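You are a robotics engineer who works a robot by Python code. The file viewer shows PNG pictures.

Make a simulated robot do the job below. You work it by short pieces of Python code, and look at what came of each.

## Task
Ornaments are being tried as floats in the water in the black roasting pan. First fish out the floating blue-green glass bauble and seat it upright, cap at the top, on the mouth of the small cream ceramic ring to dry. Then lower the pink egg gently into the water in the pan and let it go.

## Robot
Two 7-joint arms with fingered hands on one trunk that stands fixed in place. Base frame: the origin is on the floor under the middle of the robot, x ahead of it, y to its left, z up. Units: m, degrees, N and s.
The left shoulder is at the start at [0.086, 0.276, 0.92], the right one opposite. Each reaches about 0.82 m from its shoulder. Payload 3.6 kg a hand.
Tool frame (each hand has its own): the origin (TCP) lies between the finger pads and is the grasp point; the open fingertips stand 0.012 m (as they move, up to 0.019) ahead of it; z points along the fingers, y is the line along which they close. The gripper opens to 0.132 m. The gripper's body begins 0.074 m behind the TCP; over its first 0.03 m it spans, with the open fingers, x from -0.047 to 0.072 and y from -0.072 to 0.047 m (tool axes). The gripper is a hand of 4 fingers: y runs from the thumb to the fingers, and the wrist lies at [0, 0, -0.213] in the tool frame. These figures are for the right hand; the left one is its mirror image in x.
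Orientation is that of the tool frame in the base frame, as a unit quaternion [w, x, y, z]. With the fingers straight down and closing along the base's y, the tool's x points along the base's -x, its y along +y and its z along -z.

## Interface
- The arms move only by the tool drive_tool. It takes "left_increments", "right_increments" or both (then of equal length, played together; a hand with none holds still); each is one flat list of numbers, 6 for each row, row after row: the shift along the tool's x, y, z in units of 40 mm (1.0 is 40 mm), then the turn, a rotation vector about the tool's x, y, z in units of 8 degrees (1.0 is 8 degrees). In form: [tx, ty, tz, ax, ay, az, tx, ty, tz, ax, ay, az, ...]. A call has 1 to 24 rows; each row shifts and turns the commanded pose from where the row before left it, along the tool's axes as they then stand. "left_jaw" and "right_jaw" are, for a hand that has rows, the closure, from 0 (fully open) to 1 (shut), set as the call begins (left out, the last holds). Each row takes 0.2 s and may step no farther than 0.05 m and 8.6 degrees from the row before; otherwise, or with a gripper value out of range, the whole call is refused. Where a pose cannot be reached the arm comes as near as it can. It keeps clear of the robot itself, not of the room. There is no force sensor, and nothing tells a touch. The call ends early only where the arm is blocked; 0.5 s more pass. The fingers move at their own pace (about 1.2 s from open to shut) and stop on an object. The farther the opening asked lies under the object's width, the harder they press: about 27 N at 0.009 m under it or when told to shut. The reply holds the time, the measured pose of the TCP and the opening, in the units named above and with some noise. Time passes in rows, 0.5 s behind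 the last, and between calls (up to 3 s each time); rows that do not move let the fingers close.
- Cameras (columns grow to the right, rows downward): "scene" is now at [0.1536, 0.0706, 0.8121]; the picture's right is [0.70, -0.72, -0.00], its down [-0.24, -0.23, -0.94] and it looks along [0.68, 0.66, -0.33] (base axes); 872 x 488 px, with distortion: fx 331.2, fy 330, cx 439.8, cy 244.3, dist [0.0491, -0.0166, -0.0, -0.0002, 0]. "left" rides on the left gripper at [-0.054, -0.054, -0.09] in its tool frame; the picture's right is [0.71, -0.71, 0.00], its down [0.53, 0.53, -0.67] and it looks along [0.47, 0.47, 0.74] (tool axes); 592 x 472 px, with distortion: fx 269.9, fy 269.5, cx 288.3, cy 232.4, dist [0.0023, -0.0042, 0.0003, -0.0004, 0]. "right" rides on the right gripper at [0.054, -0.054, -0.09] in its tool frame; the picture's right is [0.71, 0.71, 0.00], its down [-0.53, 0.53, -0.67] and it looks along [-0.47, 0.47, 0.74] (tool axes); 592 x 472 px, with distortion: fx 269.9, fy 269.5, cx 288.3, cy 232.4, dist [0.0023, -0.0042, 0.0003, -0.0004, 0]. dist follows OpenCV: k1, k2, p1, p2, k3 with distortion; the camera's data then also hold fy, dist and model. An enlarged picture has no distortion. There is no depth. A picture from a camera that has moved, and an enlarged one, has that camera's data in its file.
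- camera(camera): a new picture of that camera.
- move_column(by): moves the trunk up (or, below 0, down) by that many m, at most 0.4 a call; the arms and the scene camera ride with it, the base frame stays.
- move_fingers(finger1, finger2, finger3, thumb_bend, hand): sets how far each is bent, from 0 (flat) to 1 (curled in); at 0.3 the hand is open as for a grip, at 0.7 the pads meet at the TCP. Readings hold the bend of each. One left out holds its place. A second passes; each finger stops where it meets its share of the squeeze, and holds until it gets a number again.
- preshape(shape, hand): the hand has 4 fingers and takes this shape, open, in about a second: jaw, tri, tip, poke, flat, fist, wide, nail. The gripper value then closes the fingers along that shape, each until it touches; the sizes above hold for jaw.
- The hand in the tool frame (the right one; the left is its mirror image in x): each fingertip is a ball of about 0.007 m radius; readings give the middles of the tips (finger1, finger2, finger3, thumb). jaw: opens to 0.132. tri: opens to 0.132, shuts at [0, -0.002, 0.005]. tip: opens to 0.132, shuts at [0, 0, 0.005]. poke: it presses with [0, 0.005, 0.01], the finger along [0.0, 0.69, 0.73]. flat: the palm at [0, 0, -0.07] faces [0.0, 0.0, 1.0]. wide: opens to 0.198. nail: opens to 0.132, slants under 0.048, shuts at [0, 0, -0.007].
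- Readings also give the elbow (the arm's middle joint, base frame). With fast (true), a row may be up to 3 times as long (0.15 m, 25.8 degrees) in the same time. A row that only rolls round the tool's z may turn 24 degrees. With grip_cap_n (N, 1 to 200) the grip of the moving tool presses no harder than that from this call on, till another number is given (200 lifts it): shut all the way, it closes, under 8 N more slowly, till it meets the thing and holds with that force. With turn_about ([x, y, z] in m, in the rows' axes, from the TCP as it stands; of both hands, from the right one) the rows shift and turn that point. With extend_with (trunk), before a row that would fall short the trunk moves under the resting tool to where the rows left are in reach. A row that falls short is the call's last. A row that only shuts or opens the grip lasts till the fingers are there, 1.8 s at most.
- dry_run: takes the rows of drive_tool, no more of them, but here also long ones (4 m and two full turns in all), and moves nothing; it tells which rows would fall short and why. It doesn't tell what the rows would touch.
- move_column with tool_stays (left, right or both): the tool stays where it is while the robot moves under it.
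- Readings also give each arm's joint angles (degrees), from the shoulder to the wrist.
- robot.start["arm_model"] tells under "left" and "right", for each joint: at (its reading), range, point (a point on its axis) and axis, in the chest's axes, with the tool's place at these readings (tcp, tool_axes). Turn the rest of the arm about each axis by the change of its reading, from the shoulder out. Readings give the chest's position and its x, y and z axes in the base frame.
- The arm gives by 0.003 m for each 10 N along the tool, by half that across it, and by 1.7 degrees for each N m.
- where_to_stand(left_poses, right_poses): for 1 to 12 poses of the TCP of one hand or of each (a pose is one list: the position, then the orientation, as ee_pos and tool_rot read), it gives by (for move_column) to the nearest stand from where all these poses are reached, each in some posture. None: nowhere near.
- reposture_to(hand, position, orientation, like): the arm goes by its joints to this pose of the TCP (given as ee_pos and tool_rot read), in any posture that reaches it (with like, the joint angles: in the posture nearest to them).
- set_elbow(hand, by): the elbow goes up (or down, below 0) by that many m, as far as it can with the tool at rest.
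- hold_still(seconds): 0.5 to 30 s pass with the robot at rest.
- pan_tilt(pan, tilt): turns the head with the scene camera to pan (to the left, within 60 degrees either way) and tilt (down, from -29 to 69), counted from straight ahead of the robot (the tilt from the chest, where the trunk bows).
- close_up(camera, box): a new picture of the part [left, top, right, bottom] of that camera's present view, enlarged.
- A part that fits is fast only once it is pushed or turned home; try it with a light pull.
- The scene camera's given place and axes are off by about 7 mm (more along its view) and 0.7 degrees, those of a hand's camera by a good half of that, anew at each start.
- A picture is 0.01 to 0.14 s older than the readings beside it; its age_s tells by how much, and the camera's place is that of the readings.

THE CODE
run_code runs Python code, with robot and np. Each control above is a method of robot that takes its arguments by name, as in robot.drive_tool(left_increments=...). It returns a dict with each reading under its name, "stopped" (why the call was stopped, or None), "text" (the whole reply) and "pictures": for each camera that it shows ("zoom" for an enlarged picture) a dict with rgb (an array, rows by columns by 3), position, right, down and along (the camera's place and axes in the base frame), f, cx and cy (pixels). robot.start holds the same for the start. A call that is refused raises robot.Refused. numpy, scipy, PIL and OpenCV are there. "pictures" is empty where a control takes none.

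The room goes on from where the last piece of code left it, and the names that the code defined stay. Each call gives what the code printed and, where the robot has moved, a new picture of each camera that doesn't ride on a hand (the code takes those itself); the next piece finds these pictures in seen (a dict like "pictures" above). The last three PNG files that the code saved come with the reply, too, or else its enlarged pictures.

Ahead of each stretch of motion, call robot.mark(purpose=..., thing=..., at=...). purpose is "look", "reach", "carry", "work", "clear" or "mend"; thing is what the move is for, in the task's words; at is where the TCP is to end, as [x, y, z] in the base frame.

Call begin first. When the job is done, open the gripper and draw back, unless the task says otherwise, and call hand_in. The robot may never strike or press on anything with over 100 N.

Request:
begin()

```text
The code runs in /workdir/runs/start0.
t: 0.0
left_ee_pos: [0.3194, 0.3623, 0.9475]
left_tool_rot: [0.0, -0.001, 1.0, 0.0]
left_width: 0.1321
left_shape: jaw
left_bend: [0.3, 0.3, 0.3, 0.3]
left_fingertips: [[-0.0728, 0.0003, 0.0047], [-0.0008, 0.0733, 0.0051], [0.073, -0.0001, 0.0055], [0.0002, -0.073, 0.0052]]
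left_joint angles: [92.7, 100.3, -35.1, 121.2, -50.8, 115.3, -32.8]
left_elbow: [0.1616, 0.5623, 1.0241]
right_ee_pos: [0.4176, 0.0292, 0.864]
right_tool_rot: [0.0, 0.0, 1.0, 0.001]
right_width: 0.1319
right_shape: jaw
right_bend: [0.3, 0.3, 0.3, 0.3]
right_fingertips: [[0.0715, 0.0006, 0.0051], [0.0001, 0.0714, 0.005], [-0.0716, 0.0002, 0.0051], [-0.0004, -0.0728, 0.0055]]
right_joint angles: [105.7, 19.1, -48.7, 87.4, 92.9, -114.7, 1.7]
right_elbow: [0.3967, -0.2333, 0.9558]
trunk travel left (down, up): [-0.185, 0.491]
chest position: [0.0437, 0.001, 0.907]
chest axes: [[0.9785, 0.0003, -0.2064], [-0.0004, 1.0, -0.0001], [0.2064, 0.0001, 0.9785]]
head pan, tilt: [44.3, 19.1]
at 0 s; pictures: scene
```

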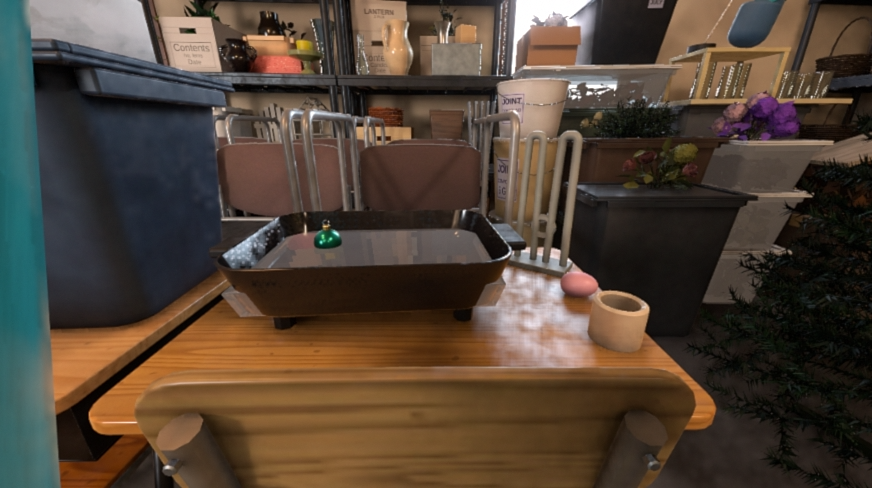

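```python
from PIL import Image
import json
print(robot.start.keys())
print(robot.start["arm_model"])
print(robot.start['text'])
def save(p,name,scale=1):
    im=Image.fromarray(p['rgb'])
    if scale!=1: im=im.resize((int(im.width*scale),int(im.height*scale)),Image.LANCZOS)
    im.save(name)
P={}
for c in ['scene','left','right']:
    r=robot.camera(camera=c)
    P[c]=r['pictures'][c]
    print(c,{k:v for k,v in P[c].items() if k!='rgb'})
save(P['left'],'l.png',1.5);save(P['right'],'r.png',1.5);save(P['scene'],'s.png',2)
```

```text
dict_keys(['stopped', 'text', 't', 'left_ee_pos', 'left_tool_rot', 'left_width', 'left_shape', 'left_bend', 'left_fingertips', 'left_joint angles', 'left_elbow', 'right_ee_pos', 'right_tool_rot', 'right_width', 'right_shape', 'right_bend', 'right_fingertips', 'right_joint angles', 'right_elbow', 'trunk travel left (down, up)', 'chest position', 'chest axes', 'head pan, tilt', 'pictures', 'arm_model'])
{'left': {'at': [92.74, 100.29, -35.09, 121.17, -50.84, 115.26, -32.78], 'range': [[-66.0, 170.0], [-23.0, 147.0], [-147.0, 147.0], [2.0, 144.0], [-164.0, 164.0], [-115.0, 115.0], [-172.0, 172.0]], 'point': [[0.0188, 0.2145, 0.0013], [0.0389, 0.2763, 0.0215], [0.0501, 0.3649, 0.0495], [0.0917, 0.5625, 0.1377], [0.1388, 0.5113, 0.2049], [0.2155, 0.3625, 0.3064], [0.2268, 0.3625, 0.2526]], 'axis': [[0.0003, -0.9553, -0.2956], [-0.0487, -0.2952, 0.9542], [-0.1197, -0.9467, -0.299], [0.8394, 0.0644, -0.5397], [-0.3917, 0.76, -0.5186], [0.8222, 0.5421, 0.1734], [-0.2063, -0.0001, 0.9785]], 'slides': [False, False, False, False, False, False, False], 'tcp': [0.2594, 0.3625, 0.0981], 'tool_axes': [[-0.9785, -0.0009, -0.2063], [-0.0009, 1.0, -0.0001], [0.2063, 0.0001, -0.9785]]}, 'right': {'at': [105.69, 19.07, -48.73, 87.41, 92.89, -114.67, 1.71], 'range':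 [[-66.0, 170.0], [-23.0, 147.0], [-147.0, 147.0], [2.0, 144.0], [-164.0, 164.0], [-115.0, 115.0], [-172.0, 172.0]], 'point': [[0.0188, -0.2146, 0.0013], [0.0382, -0.2751, 0.0257], [0.1282, -0.2706, 0.0509], [0.3338, -0.2335, 0.121], [0.3517, -0.1496, 0.1655], [0.3299, 0.0283, 0.2444], [0.3412, 0.0283, 0.1905]], 'axis': [[-0.0003, -0.9554, 0.2955], [0.2714, -0.2844, -0.9195], [0.9619, 0.0485, 0.2689], [-0.225, -0.4178, 0.8802], [-0.1115, 0.9085, 0.4028], [0.9781, 0.0286, 0.2062], [0.2063, -0.0003, -0.9785]], 'slides': [False, False, False, False, False, False, False], 'tcp': [0.3738, 0.0283, 0.036], 'tool_axes': [[-0.9785, 0.0012, -0.2063], [0.0012, 1.0, -0.0001], [0.2063, -0.0003, -0.9785]]}}
t: 0.0
left_ee_pos: [0.3194, 0.3623, 0.9475]
left_tool_rot: [0.0, -0.001, 1.0, 0.0]
left_width: 0.1321
left_shape: jaw
left_bend: [0.3, 0.3, 0.3, 0.3]
left_fingertips: [[-0.0728, 0.0003, 0.0047], [-0.0008, 0.0733, 0.0051], [0.073, -0.0001, 0.0055], [0.0002, -0.073, 0.0052]]
left_joint angles: [92.7, 100.3, -35.1, 121.2, -50.8, 115.3, -32.8]
left_elbow: [0.1616, 0.5623, 1.0241]
right_ee_pos: [0.4176, 0.0292, 0.864]
right_tool_rot: [0.0, 0.0, 1.0, 0.001]
right_width: 0.1319
right_shape: jaw
right_bend: [0.3, 0.3, 0.3, 0.3]
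right_fingertips: [[0.0715, 0.0006, 0.0051], [0.0001, 0.0714, 0.005], [-0.0716, 0.0002, 0.0051], [-0.0004, -0.0728, 0.0055]]
right_joint angles: [105.7, 19.1, -48.7, 87.4, 92.9, -114.7, 1.7]
right_elbow: [0.3967, -0.2333, 0.9558]
trunk travel left (down, up): [-0.185, 0.491]
chest position: [0.0437, 0.001, 0.907]
chest axes: [[0.9785, 0.0003, -0.2064], [-0.0004, 1.0, -0.0001], [0.2064, 0.0001, 0.9785]]
head pan, tilt: [44.3, 19.1]
scene {'position': array([0.1536, 0.0706, 0.8121]), 'right': array([ 6.986e-01, -7.155e-01, -6.000e-04]), 'down': array([-0.2355, -0.2291, -0.9445]), 'along': array([ 0.6757,  0.66  , -0.3285]), 'f': 331.2, 'cx': 439.8, 'cy': 244.3, 'fy': 330.0, 'dist': array([ 0.0491, -0.0166, -0.    , -0.0002,  0.    ]), 'model': 'radial', 'age_s': 0.121}
left {'position': array([0.3715, 0.3095, 1.0384]), 'right': array([-0.7057, -0.7085,  0.0016]), 'down': array([-0.5259,  0.5253,  0.669 ]), 'along': array([-0.4748,  0.4713, -0.7432]), 'f': 269.9, 'cx': 288.3, 'cy': 232.4, 'fy': 269.5, 'dist': array([ 0.0023, -0.0042,  0.0003, -0.0004,  0.    ]), 'model': 'radial', 'age_s': 0.107}
right {'position': array([ 0.3648, -0.0267,  0.9548]), 'right': array([-0.7057,  0.7085, -0.0015]), 'down': array([0.5266, 0.526 , 0.6678]), 'along': array([ 0.4739,  0.4705, -0.7444]), 'f': 269.9, 'cx': 288.3, 'cy': 232.4, 'fy': 269.5, 'dist': array([ 0.0023, -0.0042,  0.0003, -0.0004,  0.    ]), 'model': 'radial', 'age_s': 0.115}
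at 0 s; pictures: l.png, r.png, s.png
```

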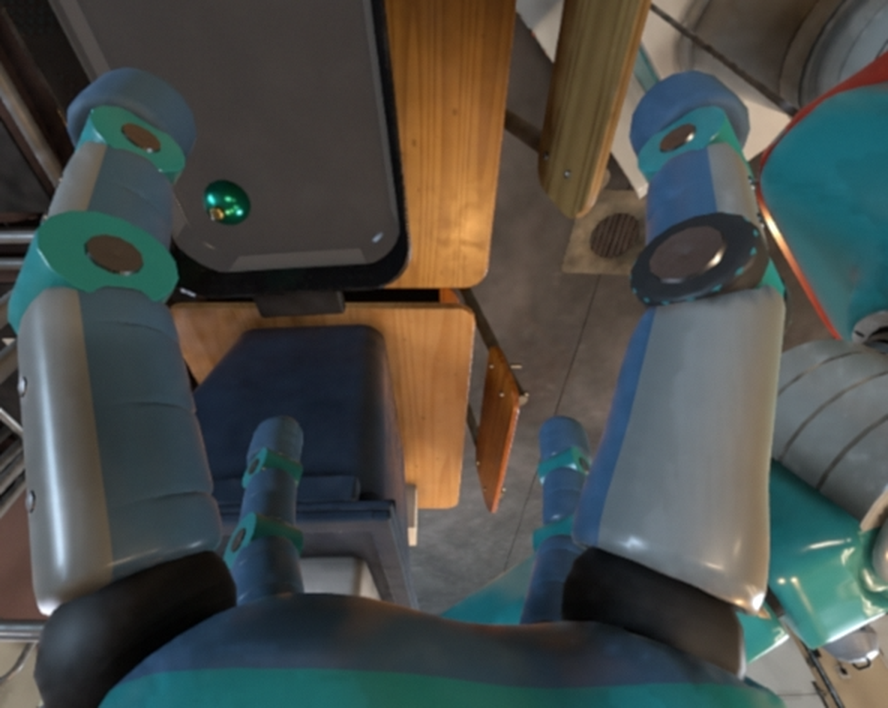

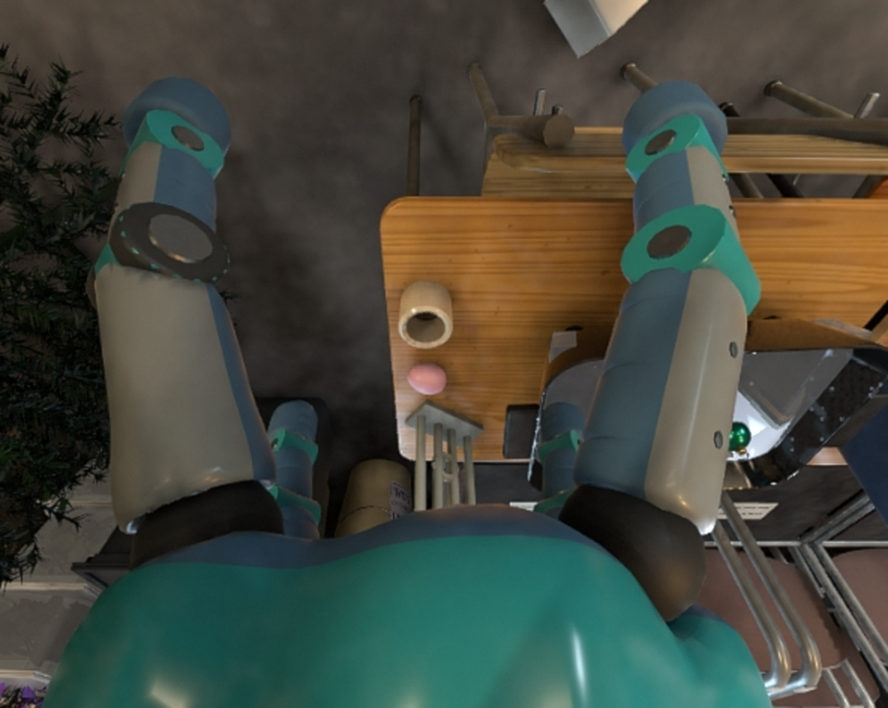

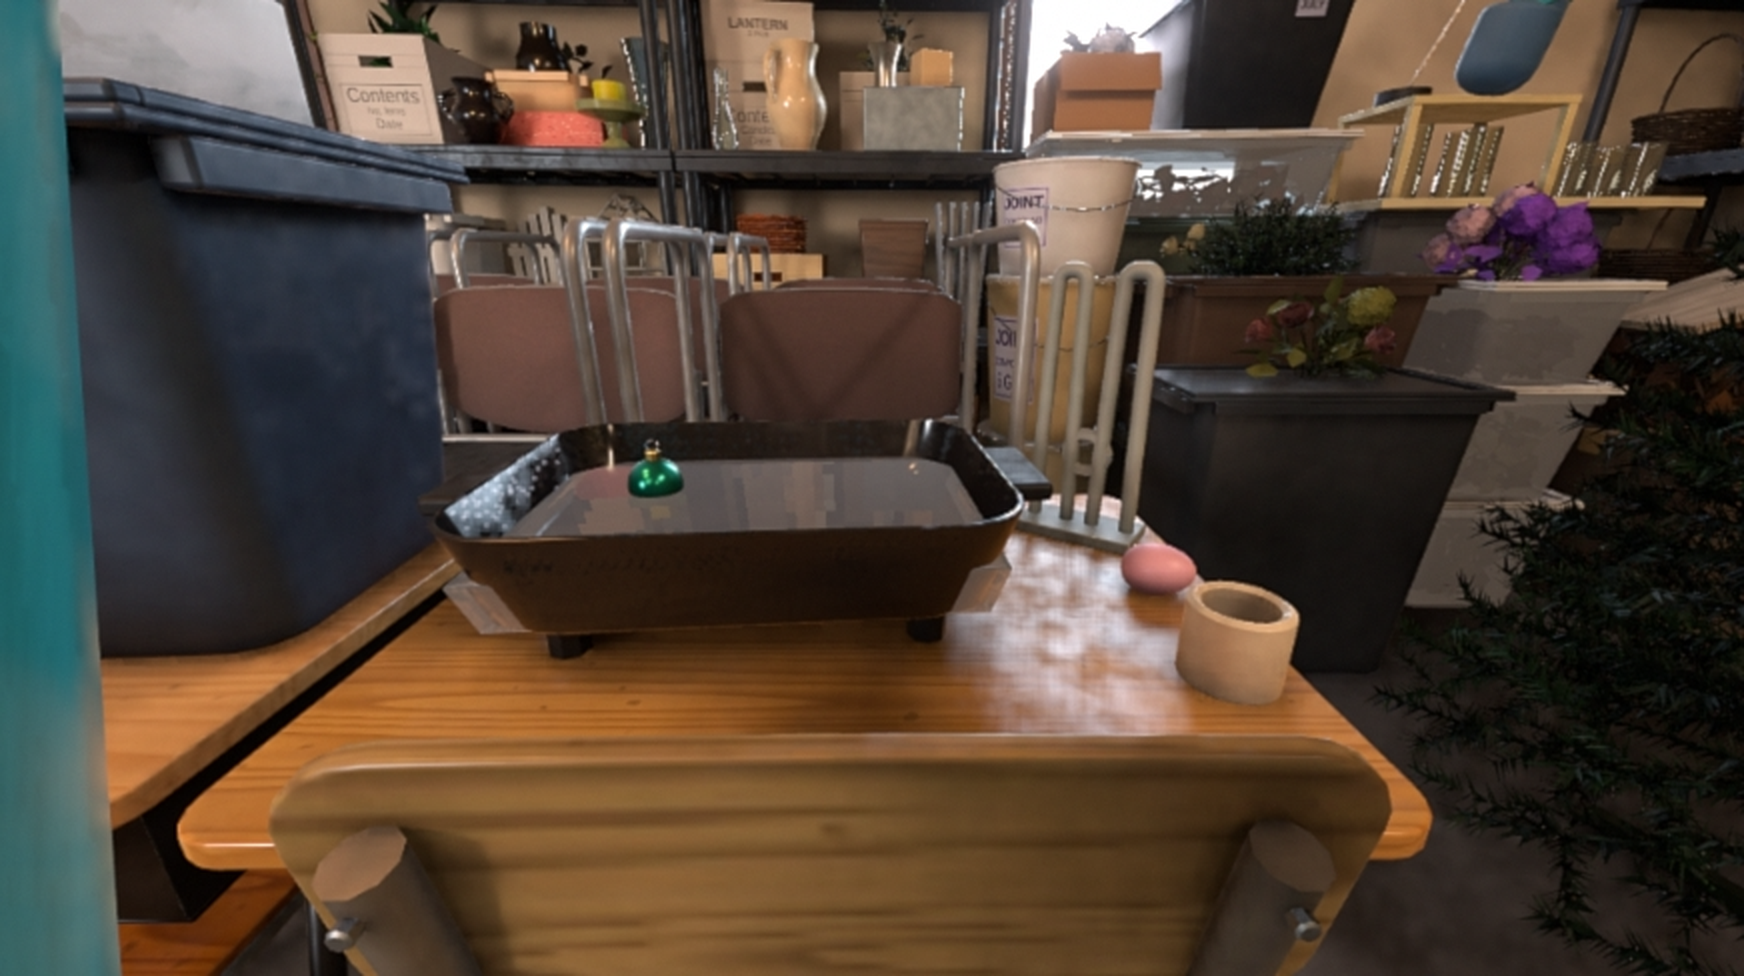

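```python
import cv2
def ray(p,u,v):
    K=np.array([[p['f'],0,p['cx']],[0,p.get('fy',p['f']),p['cy']],[0,0,1]],float)
    d=p.get('dist',None)
    if d is None: d=np.zeros(5)
    xy=cv2.undistortPoints(np.array([[[u,v]]],float),K,np.array(d,float))[0,0]
    r=np.array(p['right'])*xy[0]+np.array(p['down'])*xy[1]+np.array(p['along'])
    return np.array(p['position'],float),r/np.linalg.norm(r)
def proj(p,X):
    X=np.array(X,float)-np.array(p['position'])
    c=np.array([X@p['right'],X@p['down'],X@p['along']])
    K=np.array([[p['f'],0,p['cx']],[0,p.get('fy',p['f']),p['cy']],[0,0,1]],float)
    d=p.get('dist',None)
    if d is None: d=np.zeros(5)
    return cv2.projectPoints(c.reshape(1,1,3),np.zeros(3),np.zeros(3),K,np.array(d,float))[0][0,0]
def tri(*obs):
    A=np.zeros((3,3));b=np.zeros(3);rs=[]
    for p,u,v in obs:
        o,d=ray(p,u,v);M=np.eye(3)-np.outer(d,d);A+=M;b+=M@o;rs.append((o,d))
    X=np.linalg.solve(A,b)
    return X,[round(float(np.linalg.norm(np.cross(X-o,d))),4) for o,d in rs]
def onz(p,u,v,z):
    o,d=ray(p,u,v);return o+d*(z-o[2])/d[2]
def zoom(c,box,name=None):
    r=robot.close_up(camera=c,box=[int(b) for b in box]);p=r['pictures']['zoom']
    if name: save(p,name)
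    return p
np.set_printoptions(precision=4,suppress=True)
Z={}
Z['sb']=zoom('scene',[287,205,367,265],'sb.png')
Z['lb']=zoom('left',[111,104,191,164],'lb.png')
Z['rb']=zoom('right',[453,262,533,322],'rb.png')
for k in Z: print(k,Z[k]['rgb'].shape,{a:b for a,b in Z[k].items() if a!='rgb'})
```

```text
sb (487, 872, 3) {'position': array([0.1536, 0.0706, 0.8121]), 'right': array([ 0.6986, -0.7155, -0.0006]), 'down': array([-0.2355, -0.2291, -0.9445]), 'along': array([ 0.6757,  0.66  , -0.3285]), 'f': 2685.7, 'cx': 1343.8, 'cy': 319.0, 'age_s': 0.121}
lb (476, 592, 3) {'position': array([0.3715, 0.3095, 1.0384]), 'right': array([-0.7057, -0.7085,  0.0016]), 'down': array([-0.5259,  0.5253,  0.669 ]), 'along': array([-0.4748,  0.4713, -0.7432]), 'f': 1997.4, 'cx': 1311.7, 'cy': 967.5, 'age_s': 0.107}
rb (476, 592, 3) {'position': array([ 0.3648, -0.0267,  0.9548]), 'right': array([-0.7057,  0.7085, -0.0015]), 'down': array([0.5266, 0.526 , 0.6678]), 'along': array([ 0.4739,  0.4705, -0.7444]), 'f': 1982.7, 'cx': -1210.2, 'cy': -200.7, 'age_s': 0.115}
at 0 s; pictures: sb.png, lb.png, rb.png
```

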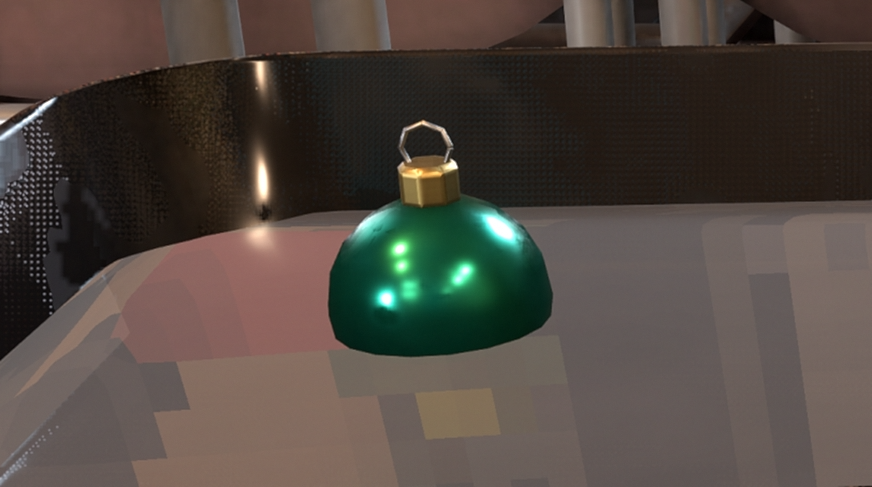

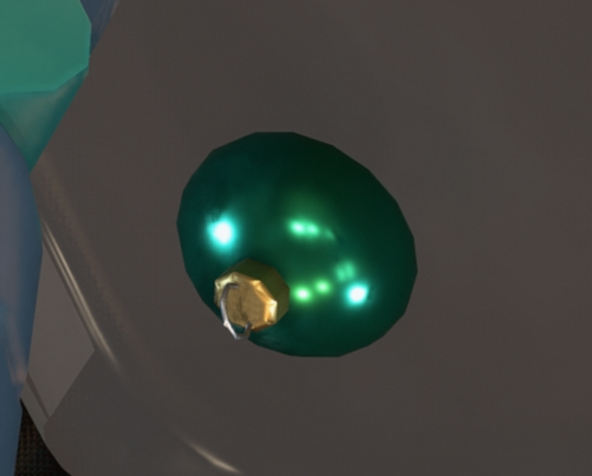

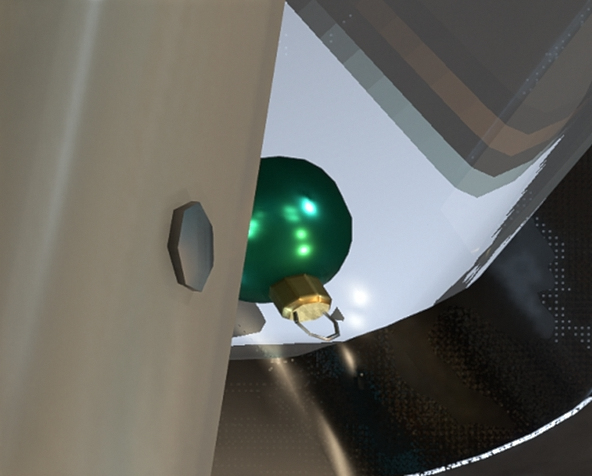

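```python
print('cap top',tri((Z['sb'],428,162),(Z['lb'],246,301),(Z['rb'],311,308)))
print('loop top',tri((Z['sb'],424,122),(Z['lb'],229,328),(Z['rb'],322,339)))
Z['sr']=zoom('scene',[545,255,675,365],'sr.png')
Z['rr']=zoom('right',[234,180,334,280],'rr.png')
Z['sw']=zoom('scene',[480,120,680,320],'sw.png')
```

```text
cap top (array([0.4008, 0.5721, 0.6598]), [0.0029, 0.0014, 0.0039])
loop top (array([0.4015, 0.5738, 0.6676]), [0.003, 0.0014, 0.004])
at 0 s; pictures: sr.png, rr.png, sw.png
```

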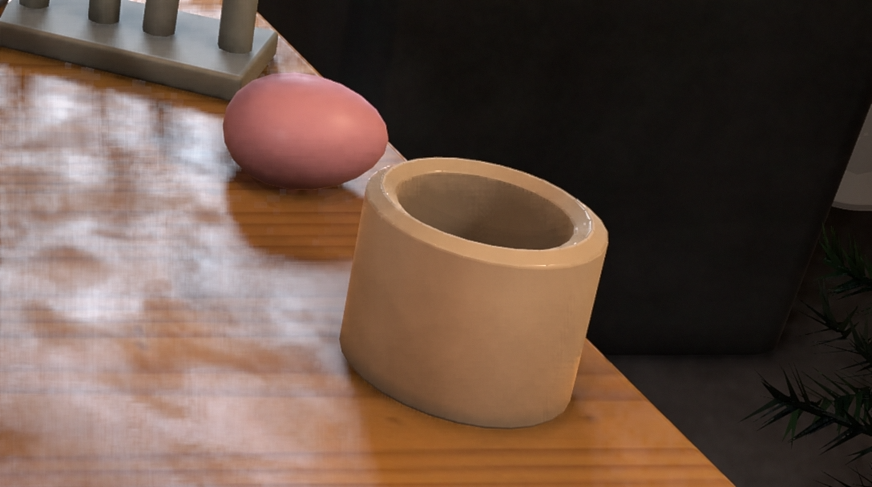

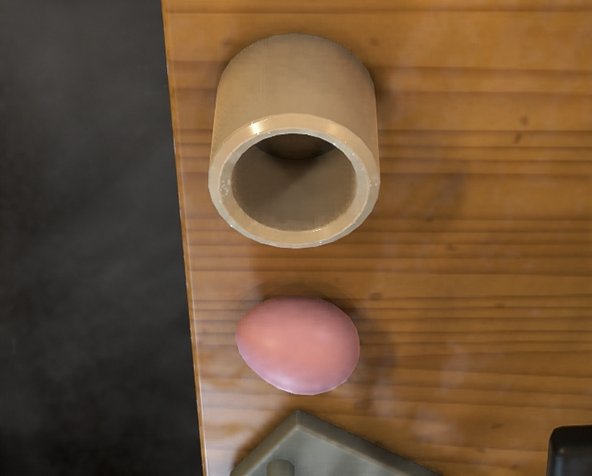

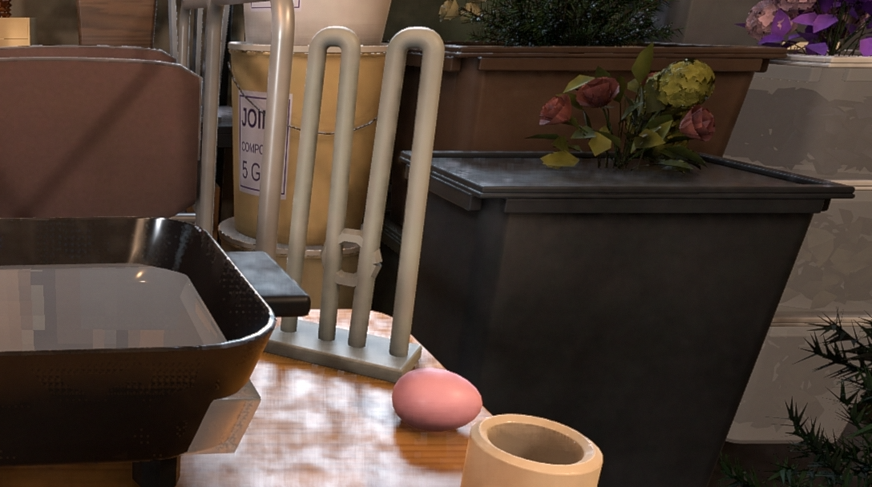

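```python
ring,e=tri((Z['sr'],486,210),(Z['rr'],294,182));print('ring top',ring,e)
egg,e=tri((Z['sr'],305,131),(Z['rr'],298,345));print('egg',egg,e)
print('stand corner',tri((Z['sr'],240,78),(Z['rr'],298,421)))
# ring sizes
for p,pts in [(Z['rr'],[(232,182),(356,182),(294,133),(294,231),(208,182),(380,182),(294,114),(294,248)]),(Z['sr'],[(398,193),(574,229),(366,185),(608,238)])]:
    for u,v in pts:
        X=onz(p,u,v,ring[2]);print(u,v,X,np.linalg.norm(X-ring))
for u,v in [(236,338),(360,350),(298,296),(300,395)]:
    X=onz(Z['rr'],u,v,egg[2]);print('egg',X,np.linalg.norm(X-egg))
for u,v in [(223,127),(388,137),(300,74),(305,188)]:
    o,d=ray(Z['sr'],u,v);print('egg sc',np.linalg.norm(np.cross(egg-o,d)))
# bauble
cap=np.array([0.4008,0.5721,0.6598])
for p,pts in [(Z['sb'],[(328,305),(552,300),(440,193)]),(Z['lb'],[(177,225),(417,265),(275,132),(325,356)])]:
    for u,v in pts:
        o,d=ray(p,u,v);print(u,v,np.linalg.norm(cap-o),d)
Z['sp']=zoom('scene',[200,170,540,350],'sp.png')
Z['lp']=zoom('left',[20,0,340,256],'lp.png')
Z['rp']=zoom('right',[240,110,592,390],'rp.png')
```

```text
ring top [0.5686 0.1656 0.609 ] [0.0012, 0.0012]
egg [0.6495 0.2462 0.5774] [0.0012, 0.0012]
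stand corner (array([0.6909, 0.2877, 0.5708]), [0.0026, 0.0026])
232 182 [0.5833 0.1491 0.609 ] 0.022145120767750062
356 182 [0.553  0.1794 0.609 ] 0.0207894585312268
294 133 [0.5531 0.1496 0.609 ] 0.02229718175518196
294 231 [0.5843 0.1799 0.609 ] 0.021229103153094783
208 182 [0.5892 0.1432 0.609 ] 0.030432969395769456
380 182 [0.5472 0.1853 0.609 ] 0.029072513823857213
294 114 [0.5475 0.1442 0.609 ] 0.030098739645792405
294 248 [0.5901 0.1856 0.609 ] 0.02937863568523426
398 193 [0.5629 0.1882 0.609 ] 0.023273068830777916
574 229 [0.5753 0.1463 0.609 ] 0.02047768407339473
366 185 [0.5614 0.1966 0.609 ] 0.03178459335448399
608 238 [0.5764 0.1384 0.609 ] 0.028384253562315154
egg [0.6644 0.2233 0.5774] 0.027368516710771555
egg [0.6326 0.2655 0.5774] 0.02564954811073159
egg [0.6284 0.2246 0.5774] 0.03022332339694173
egg [0.671  0.2674 0.5774] 0.03023308514610306
egg sc 0.028479238734274707
egg sc 0.026029357956698664
egg sc 0.021340455312510016
egg sc 0.01932401554508277
328 305 0.5794871698320853 [ 0.386   0.8715 -0.3024]
552 300 0.5794871698320853 [ 0.4521  0.8369 -0.3085]
440 193 0.5794871698320853 [ 0.4276  0.863  -0.2689]
177 225 0.461687350920512 [ 0.1006  0.5614 -0.8214]
417 265 0.461687350920512 [ 0.0228  0.5248 -0.8509]
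275 132 0.461687350920512 [ 0.0927  0.5153 -0.852 ]
325 356 0.461687350920512 [ 0.0301  0.5711 -0.8204]
at 0 s; pictures: sp.png, lp.png, rp.png
```

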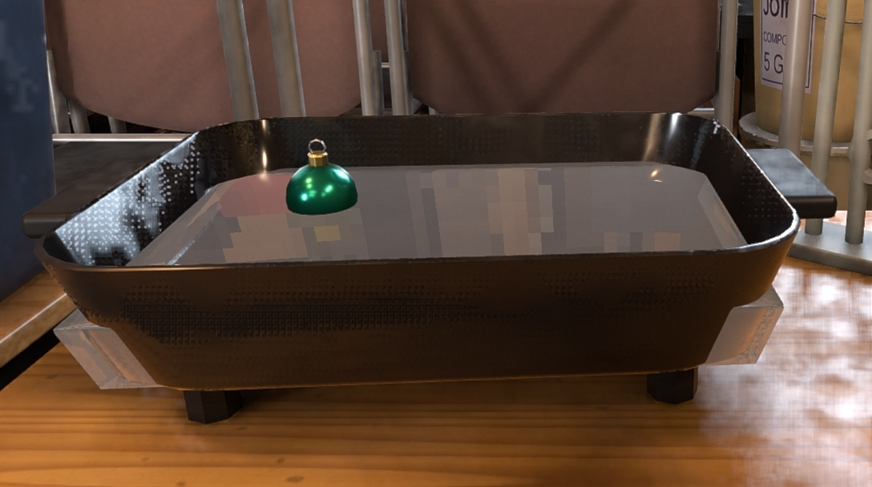

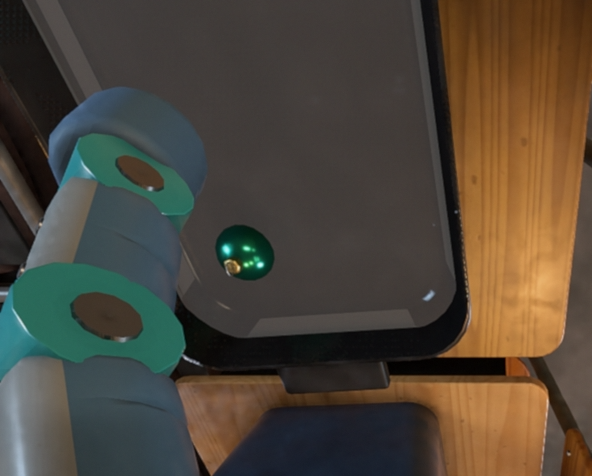

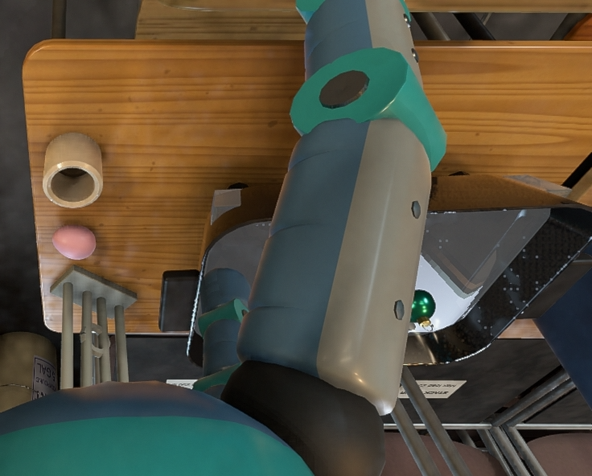

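```python
from scipy.optimize import least_squares
def green_contour(p):
    hsv=cv2.cvtColor(p['rgb'],cv2.COLOR_RGB2HSV)
    m=((hsv[...,0]>55)&(hsv[...,0]<100)&(hsv[...,1]>110)).astype(np.uint8)
    m=cv2.morphologyEx(m,cv2.MORPH_OPEN,np.ones((3,3),np.uint8))
    cs,_=cv2.findContours(m,cv2.RETR_EXTERNAL,cv2.CHAIN_APPROX_NONE)
    return cs
def cone(p,pts):
    D=np.array([ray(p,u,v)[1] for u,v in pts])
    def f(x):
        a=np.array([x[0],x[1],x[2]]);a=a/np.linalg.norm(a)
        return np.arccos(np.clip(D@a,-1,1))-x[3]
    m=D.mean(0)
    s=least_squares(f,[*m,0.04],loss='soft_l1',f_scale=0.0005)
    a=s.x[:3]/np.linalg.norm(s.x[:3]);return a,s.x[3],np.std(f(s.x))
res={}
for k in ['sb','lb']:
    cs=green_contour(Z[k]); 
    c=sorted(cs,key=lambda c:-cv2.contourArea(c))
    c=[x for x in c if abs(x[:,0,0].mean()-(440 if k=='sb' else 297))<60][0]
    h=cv2.convexHull(c)[:,0,:]
    if k=='sb': h=h[h[:,1]<315]
    a,ang,sd=cone(Z[k],h.astype(float));res[k]=(a,ang);print(k,len(h),a,ang,sd)
A=np.zeros((3,3));b=np.zeros(3)
for k in res:
    d=res[k][0];M=np.eye(3)-np.outer(d,d);A+=M;b+=M@Z[k]['position']
C=np.linalg.solve(A,b);print(C)
for k in res: print(k,np.linalg.norm(C-Z[k]['position'])*np.sin(res[k][1]),np.linalg.norm(np.cross(C-Z[k]['position'],res[k][0])))
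Z['sr2']=zoom('scene',[578,282,658,357],'sr2.png')
Z['rr2']=zoom('right',[254,182,314,238],'rr2.png')
```

```text
sb 24 [ 0.4191  0.8548 -0.306 ] 0.037482129922500905 0.0005367778160595602
lb 57 [ 0.0618  0.5442 -0.8367] 0.0449108081689353 0.0004135276457623809
[0.4011 0.5745 0.6315]
sb 0.02209986735472892 0.000483162257956527
lb 0.021841627309644264 0.0004831622579565153
at 0 s; pictures: sr2.png, rr2.png
```

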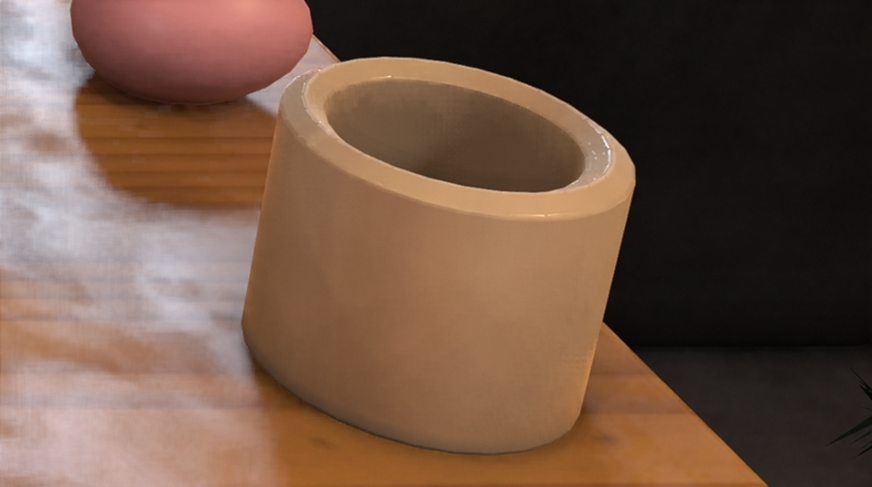

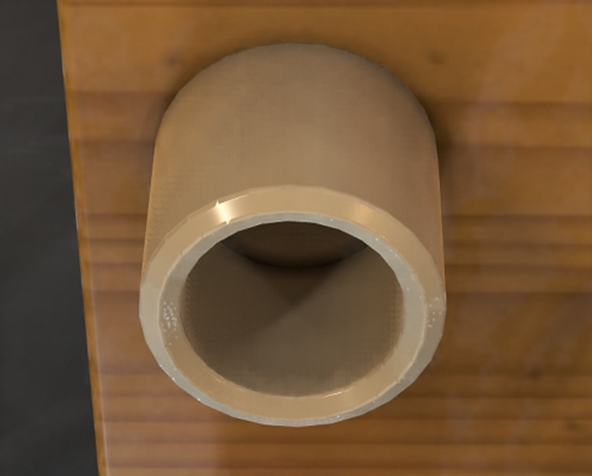

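```python
a_=np.array([0.7071,-0.7071,0]);b_=np.array([0.7071,0.7071,0])
def ab(X): return np.array([X@a_,X@b_,X[2]])
def show(n,r): print(n,r[0],'ab',ab(r[0]),r[1])
print('bauble',ab(C),'ring',ab(ring),'egg',ab(egg))
show('R handle near outer',tri((Z['sp'],835,197),(Z['rp'],163,274)))
show('R handle far outer',tri((Z['sp'],787,150),(Z['rp'],160,330)))
show('L handle near outer',tri((Z['sp'],23,217),(Z['lp'],388,388)))
show('post1 base',tri((Z['sw'],399,354),(Z['rp'],68,286)))
show('post2 base',tri((Z['sw'],357,345),(Z['rp'],87,293)))
show('post3 base',tri((Z['sw'],326,338),(Z['rp'],103,300)))
show('post4 base',tri((Z['sw'],289,329),(Z['rp'],119,308)))
show('desk near right corner',tri((P['scene'],712,412),(Z['rp'],30,48)))
show('desk near left corner',tri((P['scene'],91,416),(Z['lp'],560,350)))
for z in [0.66,0.67,0.68]:
    print('rim z',z)
    for n,p,pts in [('scene',Z['sp'],[(100,268),(400,262),(700,251),(798,222),(760,170),(715,120),(500,115),(250,120),(150,162),(38,248)]),('left',Z['lp'],[(437,0),(455,170),(471,300),(440,352),(330,366),(210,368)]),('right',Z['rp'],[(215,237),(200,290),(188,350),(270,218),(500,208),(570,208),(590,240),(520,320),(450,363)])]:
        print(n,[tuple(ab(onz(p,u,v,z))[:2].round(3)) for u,v in pts])
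```

```text
bauble [-0.1226  0.6899  0.6315] ring [0.2849 0.5192 0.609 ] egg [0.2852 0.6334 0.5774]
R handle near outer [0.5604 0.2925 0.6562] ab [0.1894 0.6031 0.6562] [0.0051, 0.0051]
R handle far outer [0.626  0.3684 0.6562] ab [0.1822 0.7031 0.6562] [0.0033, 0.0033]
L handle near outer [0.2415 0.5847 0.6576] ab [-0.2427  0.5842  0.6576] [0.0003, 0.0003]
post1 base [0.7215 0.3048 0.571 ] ab [0.2946 0.7257 0.571 ] [0.0011, 0.0011]
post2 base [0.7143 0.3351 0.5711] ab [0.2682 0.7421 0.5711] [0.002, 0.002]
post3 base [0.7074 0.359  0.573 ] ab [0.2463 0.7541 0.573 ] [0.0011, 0.0011]
post4 base [0.7053 0.3909 0.572 ] ab [0.2223 0.7752 0.572 ] [0.0019, 0.0019]
desk near right corner [0.5152 0.0598 0.5534] ab [0.322  0.4066 0.5534] [0.0032, 0.0032]
desk near left corner [0.1042 0.4741 0.5585] ab [-0.2615  0.4089  0.5585] [0.0013, 0.0013]
rim z 0.66
scene [(np.float64(-0.163), np.float64(0.511)), (np.float64(-0.032), np.float64(0.516)), (np.float64(0.104), np.float64(0.528)), (np.float64(0.157), np.float64(0.565)), (np.float64(0.154), np.float64(0.655)), (np.float64(0.142), np.float64(0.782)), (np.float64(-0.019), np.float64(0.8)), (np.float64(-0.203), np.float64(0.787)), (np.float64(-0.223), np.float64(0.677)), (np.float64(-0.205), np.float64(0.535))]
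left [(np.float64(0.038), np.float64(0.515)), (np.float64(-0.051), np.float64(0.51)), (np.float64(-0.15), np.float64(0.502)), (np.float64(-0.2), np.float64(0.531)), (np.float64(-0.215), np.float64(0.633)), (np.float64(-0.218), np.float64(0.744))]
right [(np.float64(0.153), np.float64(0.539)), (np.float64(0.153), np.float64(0.618)), (np.float64(0.147), np.float64(0.736)), (np.float64(0.108), np.float64(0.515)), (np.float64(-0.09), np.float64(0.503)), (np.float64(-0.151), np.float64(0.503)), (np.float64(-0.199), np.float64(0.543)), (np.float64(-0.217), np.float64(0.673)), (np.float64(-0.189), np.float64(0.767))]
rim z 0.67
scene [(np.float64(-0.149), np.float64(0.488)), (np.float64(-0.026), np.float64(0.493)), (np.float64(0.101), np.float64(0.503)), (np.float64(0.151), np.float64(0.538)), (np.float64(0.147), np.float64(0.622)), (np.float64(0.137), np.float64(0.741)), (np.float64(-0.014), np.float64(0.758)), (np.float64(-0.185), np.float64(0.745)), (np.float64(-0.204), np.float64(0.643)), (np.float64(-0.188), np.float64(0.511))]
left [(np.float64(0.038), np.float64(0.514)), (np.float64(-0.049), np.float64(0.509)), (np.float64(-0.145), np.float64(0.501)), (np.float64(-0.194), np.float64(0.53)), (np.float64(-0.209), np.float64(0.629)), (np.float64(-0.211), np.float64(0.737))]
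right [(np.float64(0.157), np.float64(0.529)), (np.float64(0.157), np.float64(0.605)), (np.float64(0.151), np.float64(0.719)), (np.float64(0.114), np.float64(0.506)), (np.float64(-0.077), np.float64(0.494)), (np.float64(-0.136), np.float64(0.494)), (np.float64(-0.182), np.float64(0.533)), (np.float64(-0.2), np.float64(0.658)), (np.float64(-0.174), np.float64(0.749))]
rim z 0.68
scene [(np.float64(-0.134), np.float64(0.465)), (np.float64(-0.02), np.float64(0.469)), (np.float64(0.098), np.float64(0.479)), (np.float64(0.144), np.float64(0.512)), (np.float64(0.141), np.float64(0.59)), (np.float64(0.131), np.float64(0.7)), (np.float64(-0.009), np.float64(0.716)), (np.float64(-0.168), np.float64(0.704)), (np.float64(-0.186), np.float64(0.609)), (np.float64(-0.17), np.float64(0.486))]
left [(np.float64(0.038), np.float64(0.513)), (np.float64(-0.046), np.float64(0.508)), (np.float64(-0.139), np.float64(0.501)), (np.float64(-0.187), np.float64(0.529)), (np.float64(-0.202), np.float64(0.625)), (np.float64(-0.204), np.float64(0.73))]
right [(np.float64(0.161), np.float64(0.519)), (np.float64(0.161), np.float64(0.593)), (np.float64(0.156), np.float64(0.702)), (np.float64(0.12), np.float64(0.496)), (np.float64(-0.065), np.float64(0.485)), (np.float64(-0.122), np.float64(0.485)), (np.float64(-0.166), np.float64(0.523)), (np.float64(-0.183), np.float64(0.643)), (np.float64(-0.158), np.float64(0.731))]
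at 0 s; pictures: none, as the robot has not moved
```

```python
Z['sbin']=zoom('scene',[0,20,300,340],'sbin.png')
Z['lbin']=zoom('left',[100,190,360,420],'lbin.png')
Z['rbin']=zoom('right',[472,180,592,400],'rbin.png')
```

```text
at 0 s; pictures: sbin.png, lbin.png, rbin.png
```

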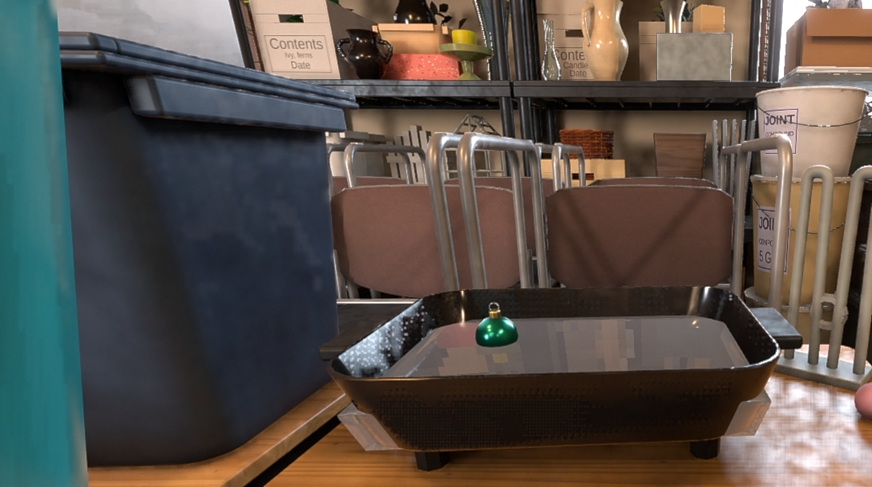

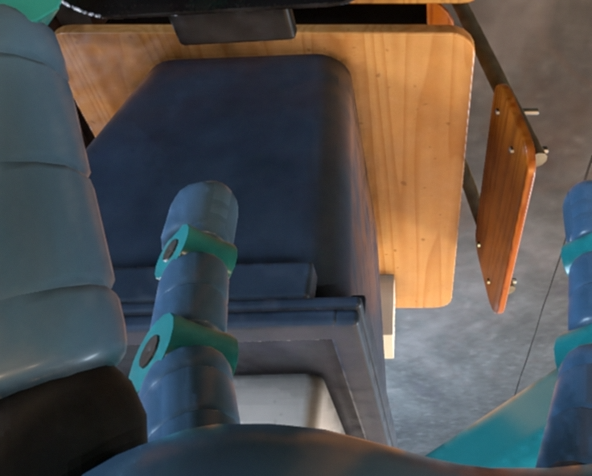

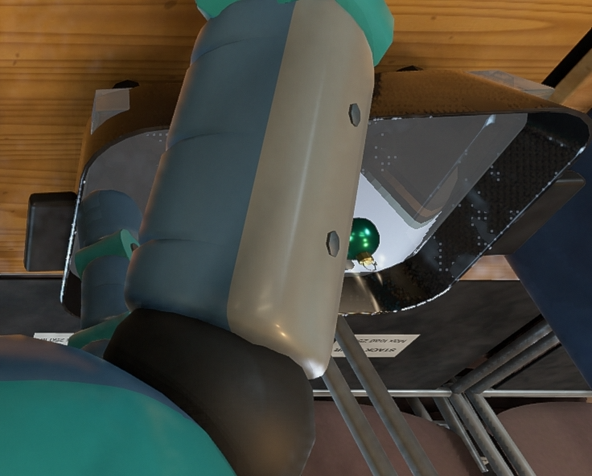

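```python
show('lid near corner low',tri((Z['sbin'],101,53),(Z['lbin'],364,299)))
show('lid near corner top',tri((Z['sbin'],92,33),(Z['lbin'],358,312)))
show('handle near top',tri((Z['sbin'],152,78),(Z['lbin'],314,293)))
show('handle near low',tri((Z['sbin'],160,115),(Z['lbin'],312,265)))
# stand top
o,d=ray(Z['sw'],417,28)
for t in np.arange(0.55,0.7,0.02): print(t,o+d*t,ab(o+d*t))
from scipy.spatial.transform import Rotation as Rot
AM=robot.start['arm_model']
def q2R(q): return Rot.from_quat([q[1],q[2],q[3],q[0]]).as_matrix()
def R2q(R):
    q=Rot.from_matrix(R).as_quat();return [float(q[3]),float(q[0]),float(q[1]),float(q[2])]
def fk(hand,ang,chest_p,chest_ax):
    m=AM[hand];Rc=np.array(chest_ax).T;pc=np.array(chest_p)
    R=np.eye(3);t=np.zeros(3);pts=[]
    for i in range(7):
        p=np.array(m['point'][i]);ax=np.array(m['axis'][i])
        pts.append(pc+Rc@(R@p+t))
        Ri=Rot.from_rotvec(ax/np.linalg.norm(ax)*np.radians(ang[i]-m['at'][i])).as_matrix()
        t=R@(p-Ri@p)+t;R=R@Ri
    tcp=pc+Rc@(R@np.array(m['tcp'])+t)
    Rt=Rc@R@np.array(m['tool_axes']).T
    return tcp,Rt,np.array(pts)
S0=robot.start
t,R,pts=fk('left',S0['left_joint angles'],S0['chest position'],S0['chest axes']);print(t,R,pts)
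```

```text
lid near corner low [0.1648 0.559  0.8734] ab [-0.2788  0.5118  0.8734] [0.0013, 0.0013]
lid near corner top [0.1651 0.5615 0.8826] ab [-0.2803  0.5138  0.8826] [0.0033, 0.0033]
handle near top [0.1848 0.5853 0.8656] ab [-0.2832  0.5445  0.8656] [0.0003, 0.0003]
handle near low [0.1839 0.5932 0.843 ] ab [-0.2894  0.5495  0.843 ] [0.0, 0.0]
0.55 [0.6563 0.2937 0.808 ] [0.2564 0.6718 0.808 ]
0.5700000000000001 [0.6746 0.3018 0.8078] [0.2636 0.6904 0.8078]
0.5900000000000001 [0.6928 0.31   0.8077] [0.2707 0.7091 0.8077]
0.6100000000000001 [0.7111 0.3181 0.8075] [0.2779 0.7277 0.8075]
0.6300000000000001 [0.7294 0.3262 0.8074] [0.2851 0.7464 0.8074]
0.6500000000000001 [0.7477 0.3343 0.8072] [0.2923 0.7651 0.8072]
0.6700000000000002 [0.766  0.3424 0.8071] [0.2995 0.7837 0.8071]
0.6900000000000002 [0.7842 0.3505 0.8069] [0.3067 0.8024 0.8069]
[0.3173 0.3637 0.9491] [[-1.     -0.0007 -0.0018]
 [-0.0006  1.      0.0008]
 [ 0.0018  0.0007 -1.    ]] [[0.0623 0.2155 0.9044]
 [0.0861 0.2773 0.92  ]
 [0.1028 0.3659 0.945 ]
 [0.1616 0.5636 1.0227]
 [0.2216 0.5124 1.0787]
 [0.3177 0.3636 1.162 ]
 [0.3176 0.3636 1.1071]]
at 0 s; pictures: none, as the robot has not moved
```

```python
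from scipy.spatial.transform import Slerp
from scipy.interpolate import CubicSpline, PchipInterpolator
Rdown=np.array([[-1,0,0],[0,1,0],[0,0,-1.]])
def rows_from(p0,R0,poses):
    out=[];p=np.array(p0,float);R=R0.copy()
    for q,Q in poses:
        d=R.T@(np.array(q)-p);w=Rot.from_matrix(R.T@Q).as_rotvec()
        out+=list(d/0.04)+list(np.degrees(w)/8)
        p=np.array(q,float);R=Q
    return [float(x) for x in out]
def path(p0,R0,way,R1,n,ease=True):
    pts=np.array([p0]+list(way),float)
    s=np.r_[0,np.cumsum(np.linalg.norm(np.diff(pts,axis=0),axis=1))];s/=s[-1]
    f=PchipInterpolator(s,pts) if len(pts)>2 else (lambda u: pts[0]+(pts[1]-pts[0])*u)
    sl=Slerp([0,1],Rot.from_matrix([R0,R1]))
    u=np.arange(1,n+1)/n
    if ease: u=0.35*u+0.65*(1-np.cos(np.pi*u))/2
    u=np.clip(u,0,1)
    return [(np.array(f(x)),sl(x).as_matrix()) for x in u]
p0=np.array(S0['left_ee_pos']);R0=q2R(S0['left_tool_rot'])
poses=[([0.401,0.574,0.72],Rdown),([0.401,0.574,0.644],Rdown),([0.401,0.574,0.73],Rdown),([0.5686,0.1656,0.72],Rdown),([0.5686,0.1656,0.625],Rdown),([0.5686,0.1656,0.70],Rdown),([0.6495,0.2462,0.70],Rdown),([0.6495,0.2462,0.586],Rdown),([0.6495,0.2462,0.73],Rdown),([0.45,0.46,0.73],Rdown),([0.45,0.46,0.635],Rdown)]
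r=robot.dry_run(left_increments=rows_from(p0,R0,poses));print(r)
r=robot.dry_run(left_increments=rows_from(p0,R0,poses[:2]));print(r)
```

```text
{'stopped': None, 'text': 'every row is in reach\nleft fingertips at the last pose, as now bent (base frame): [[0.522, 0.46, 0.632], [0.449, 0.533, 0.632], [0.376, 0.46, 0.632], [0.449, 0.387, 0.632]]', 'every row is in reach': '', 'left fingertips at the last pose, as now bent (base frame)': [[0.522, 0.46, 0.632], [0.449, 0.533, 0.632], [0.376, 0.46, 0.632], [0.449, 0.387, 0.632]], 'pictures': {}}
{'stopped': None, 'text': 'every row is in reach\nleft fingertips at the last pose, as now bent (base frame): [[0.473, 0.574, 0.641], [0.4, 0.647, 0.641], [0.327, 0.574, 0.641], [0.4, 0.501, 0.641]]', 'every row is in reach': '', 'left fingertips at the last pose, as now bent (base frame)': [[0.473, 0.574, 0.641], [0.4, 0.647, 0.641], [0.327, 0.574, 0.641], [0.4, 0.501, 0.641]], 'pictures': {}}
at 0 s; pictures: scene
```

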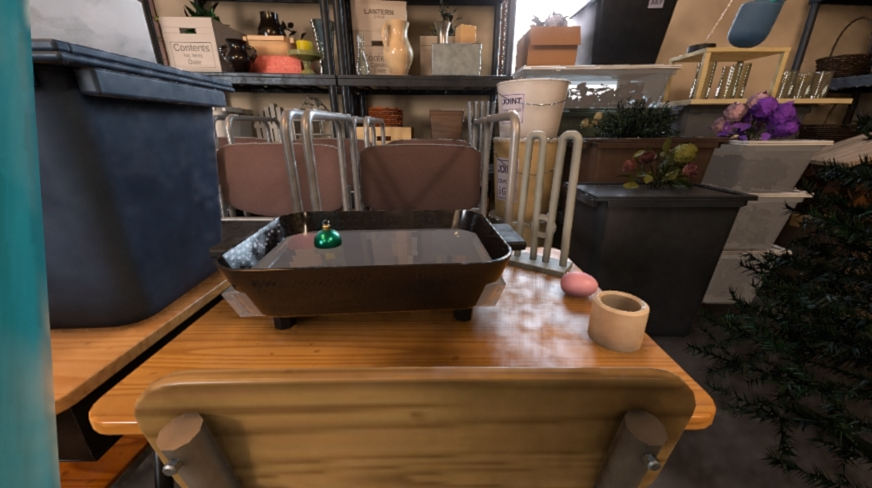

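```python
def ik_track(hand,ang,poses,cp,ca):
    ang=np.array(ang,float);out=[]
    rng=np.array(AM[hand]['range'])
    for q,Q in poses:
        for it in range(30):
            t,R,pts=fk(hand,ang,cp,ca)
            e=np.r_[np.array(q)-t,0.3*Rot.from_matrix(Q@R.T).as_rotvec()]
            if np.linalg.norm(e)<1e-5:break
            J=np.zeros((6,7))
            for i in range(7):
                a2=ang.copy();a2[i]+=0.01;t2,R2,_=fk(hand,a2,cp,ca)
                J[:,i]=np.r_[t2-t,0.3*Rot.from_matrix(R2@R.T).as_rotvec()]/0.01
            ang=np.clip(ang+np.linalg.pinv(J)@e,rng[:,0],rng[:,1])
        out.append((ang.copy(),pts))
    return out
pp=path(p0,R0,[[0.39,0.55,0.80],[0.401,0.574,0.72],[0.401,0.574,0.644]],Rdown,14,False)
for (q,_),(an,pts) in zip(pp,ik_track('left',S0['left_joint angles'],pp,S0['chest position'],S0['chest axes'])):
    print(q,an.round(0),'elbow',ab(pts[3]),'wrist',ab(pts[5]))
```

```text
[0.3306 0.3934 0.9368] [ 87. 105. -36. 119. -55. 113. -42.] elbow [-0.3043  0.4997  1.0228] wrist [-0.0444  0.512   1.1496]
[0.3411 0.4222 0.9237] [ 83. 109. -38. 116. -58. 110. -51.] elbow [-0.3194  0.4871  1.0255] wrist [-0.0574  0.5398  1.1366]
[0.3508 0.4487 0.9087] [ 80. 112. -41. 114. -61. 106. -58.] elbow [-0.3289  0.4778  1.0282] wrist [-0.0693  0.5653  1.1216]
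[0.3597 0.4727 0.8918] [ 77. 114. -44. 112. -63. 102. -64.] elbow [-0.3342  0.4722  1.0298] wrist [-0.08    0.5886  1.1047]
[0.3678 0.4943 0.8734] [ 75. 115. -47. 109. -65.  99. -69.] elbow [-0.3366  0.4697  1.0301] wrist [-0.0895  0.6096  1.0863]
[0.3751 0.5134 0.8537] [ 73. 115. -50. 107. -67.  95. -73.] elbow [-0.3371  0.4697  1.0291] wrist [-0.0978  0.6283  1.0666]
[0.3816 0.5299 0.833 ] [ 71. 115. -53. 105. -68.  92. -76.] elbow [-0.3362  0.4716  1.0269] wrist [-0.1049  0.6446  1.0459]
[0.3873 0.5438 0.8114] [ 69. 114. -55. 103. -69.  88. -79.] elbow [-0.3345  0.4749  1.0235] wrist [-0.1107  0.6585  1.0243]
[0.3925 0.5556 0.7885] [ 67. 113. -57. 102. -70.  85. -81.] elbow [-0.3321  0.4793  1.019 ] wrist [-0.1153  0.6704  1.0014]
[0.3975 0.5665 0.7611] [ 64. 112. -60. 100. -72.  81. -83.] elbow [-0.3286  0.4852  1.0124] wrist [-0.1195  0.6816  0.974 ]
[0.4007 0.5733 0.7316] [ 62. 110. -62.  99. -73.  76. -84.] elbow [-0.325   0.4913  1.0046] wrist [-0.1221  0.6887  0.9445]
[0.401  0.574  0.7028] [ 60. 108. -64.  99. -74.  72. -83.] elbow [-0.3221  0.4964  0.997 ] wrist [-0.1224  0.6894  0.9157]
[0.401  0.574  0.6737] [ 58. 106. -66.  99. -76.  68. -83.] elbow [-0.3185  0.5021  0.9877] wrist [-0.1224  0.6894  0.8866]
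[0.401 0.574 0.644] [ 56. 104. -68.  98. -78.  64. -82.] elbow [-0.3142  0.5085  0.9762] wrist [-0.1224  0.6894  0.8569]
at 0 s; pictures: none, as the robot has not moved
```

```python
last=S0
def cur(): return np.array(last['left_ee_pos']),q2R(last['left_tool_rot'])
def rep(r):
    print('stopped',r['stopped'],'t',r['t'],'pos',r['left_ee_pos'],'rot',r['left_tool_rot'],'w',r['left_width'])
    print(' tips',r['left_fingertips'],'bend',r['left_bend'])
    print(' ang',r['left_joint angles'],'elbow',r['left_elbow'],ab(np.array(r['left_elbow'])),'chest',r['chest position'])
def go(way,n,R1=Rdown,ease=True,extra=0,**kw):
    global last
    p,R=cur()
    ps=path(p,R,way,R1,n,ease)
    rows=rows_from(p,R,ps)+[0.0]*6*extra
    last=robot.drive_tool(left_increments=rows,**kw);rep(last);return last
robot.mark(purpose='reach',thing='blue-green glass bauble',at=[0.401,0.574,0.644])
go([[0.385,0.535,0.86]],7,left_jaw=0.38)
print(last['text'])
L1=robot.camera(camera='left')['pictures']['left'];save(L1,'l.png',1.5)
```

```text
stopped None t 2.6 pos [0.384, 0.5346, 0.8623] rot [0.0, -0.001, 1.0, 0.0] w 0.0805
 tips [[-0.0472, -0.0004, 0.0047], [0.0003, 0.0472, 0.0051], [0.0465, -0.0001, 0.0052], [0.0, -0.0482, 0.0047]] bend [0.46, 0.46, 0.46, 0.45]
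 ang [71.5, 113.7, -48.3, 101.1, -67.7, 97.8, -77.3] elbow [0.1003, 0.5698, 1.0264] [-0.332   0.4738  1.0264] chest [0.0437, 0.001, 0.907]
t: 2.6
left_ee_pos: [0.384, 0.5346, 0.8623]
left_tool_rot: [0.0, -0.001, 1.0, 0.0]
left_width: 0.0805
left_shape: jaw
left_bend: [0.46, 0.46, 0.46, 0.45]
left_fingertips: [[-0.0472, -0.0004, 0.0047], [0.0003, 0.0472, 0.0051], [0.0465, -0.0001, 0.0052], [0.0, -0.0482, 0.0047]]
left_joint angles: [71.5, 113.7, -48.3, 101.1, -67.7, 97.8, -77.3]
left_elbow: [0.1003, 0.5698, 1.0264]
right_ee_pos: [0.4181, 0.0282, 0.863]
right_tool_rot: [0.0, 0.0, 1.0, 0.001]
right_width: 0.1319
right_shape: jaw
right_bend: [0.3, 0.3, 0.3, 0.3]
right_fingertips: [[0.0715, 0.0006, 0.0051], [0.0001, 0.0714, 0.005], [-0.0716, 0.0002, 0.0051], [-0.0004, -0.0728, 0.0055]]
right_joint angles: [105.6, 19.0, -48.8, 87.4, 92.8, -114.6, 1.6]
right_elbow: [0.3942, -0.2338, 0.9545]
left joints allow a turn about the tool's z of: [90.0, -250.0]
trunk travel left (down, up): [-0.185, 0.491]
chest position: [0.0437, 0.001, 0.907]
chest axes: [[0.9785, 0.0003, -0.2063], [-0.0003, 1.0, -0.0001], [0.2063, 0.0001, 0.9785]]
head pan, tilt: [44.3, 19.1]
at 3 s; pictures: scene, l.png
```

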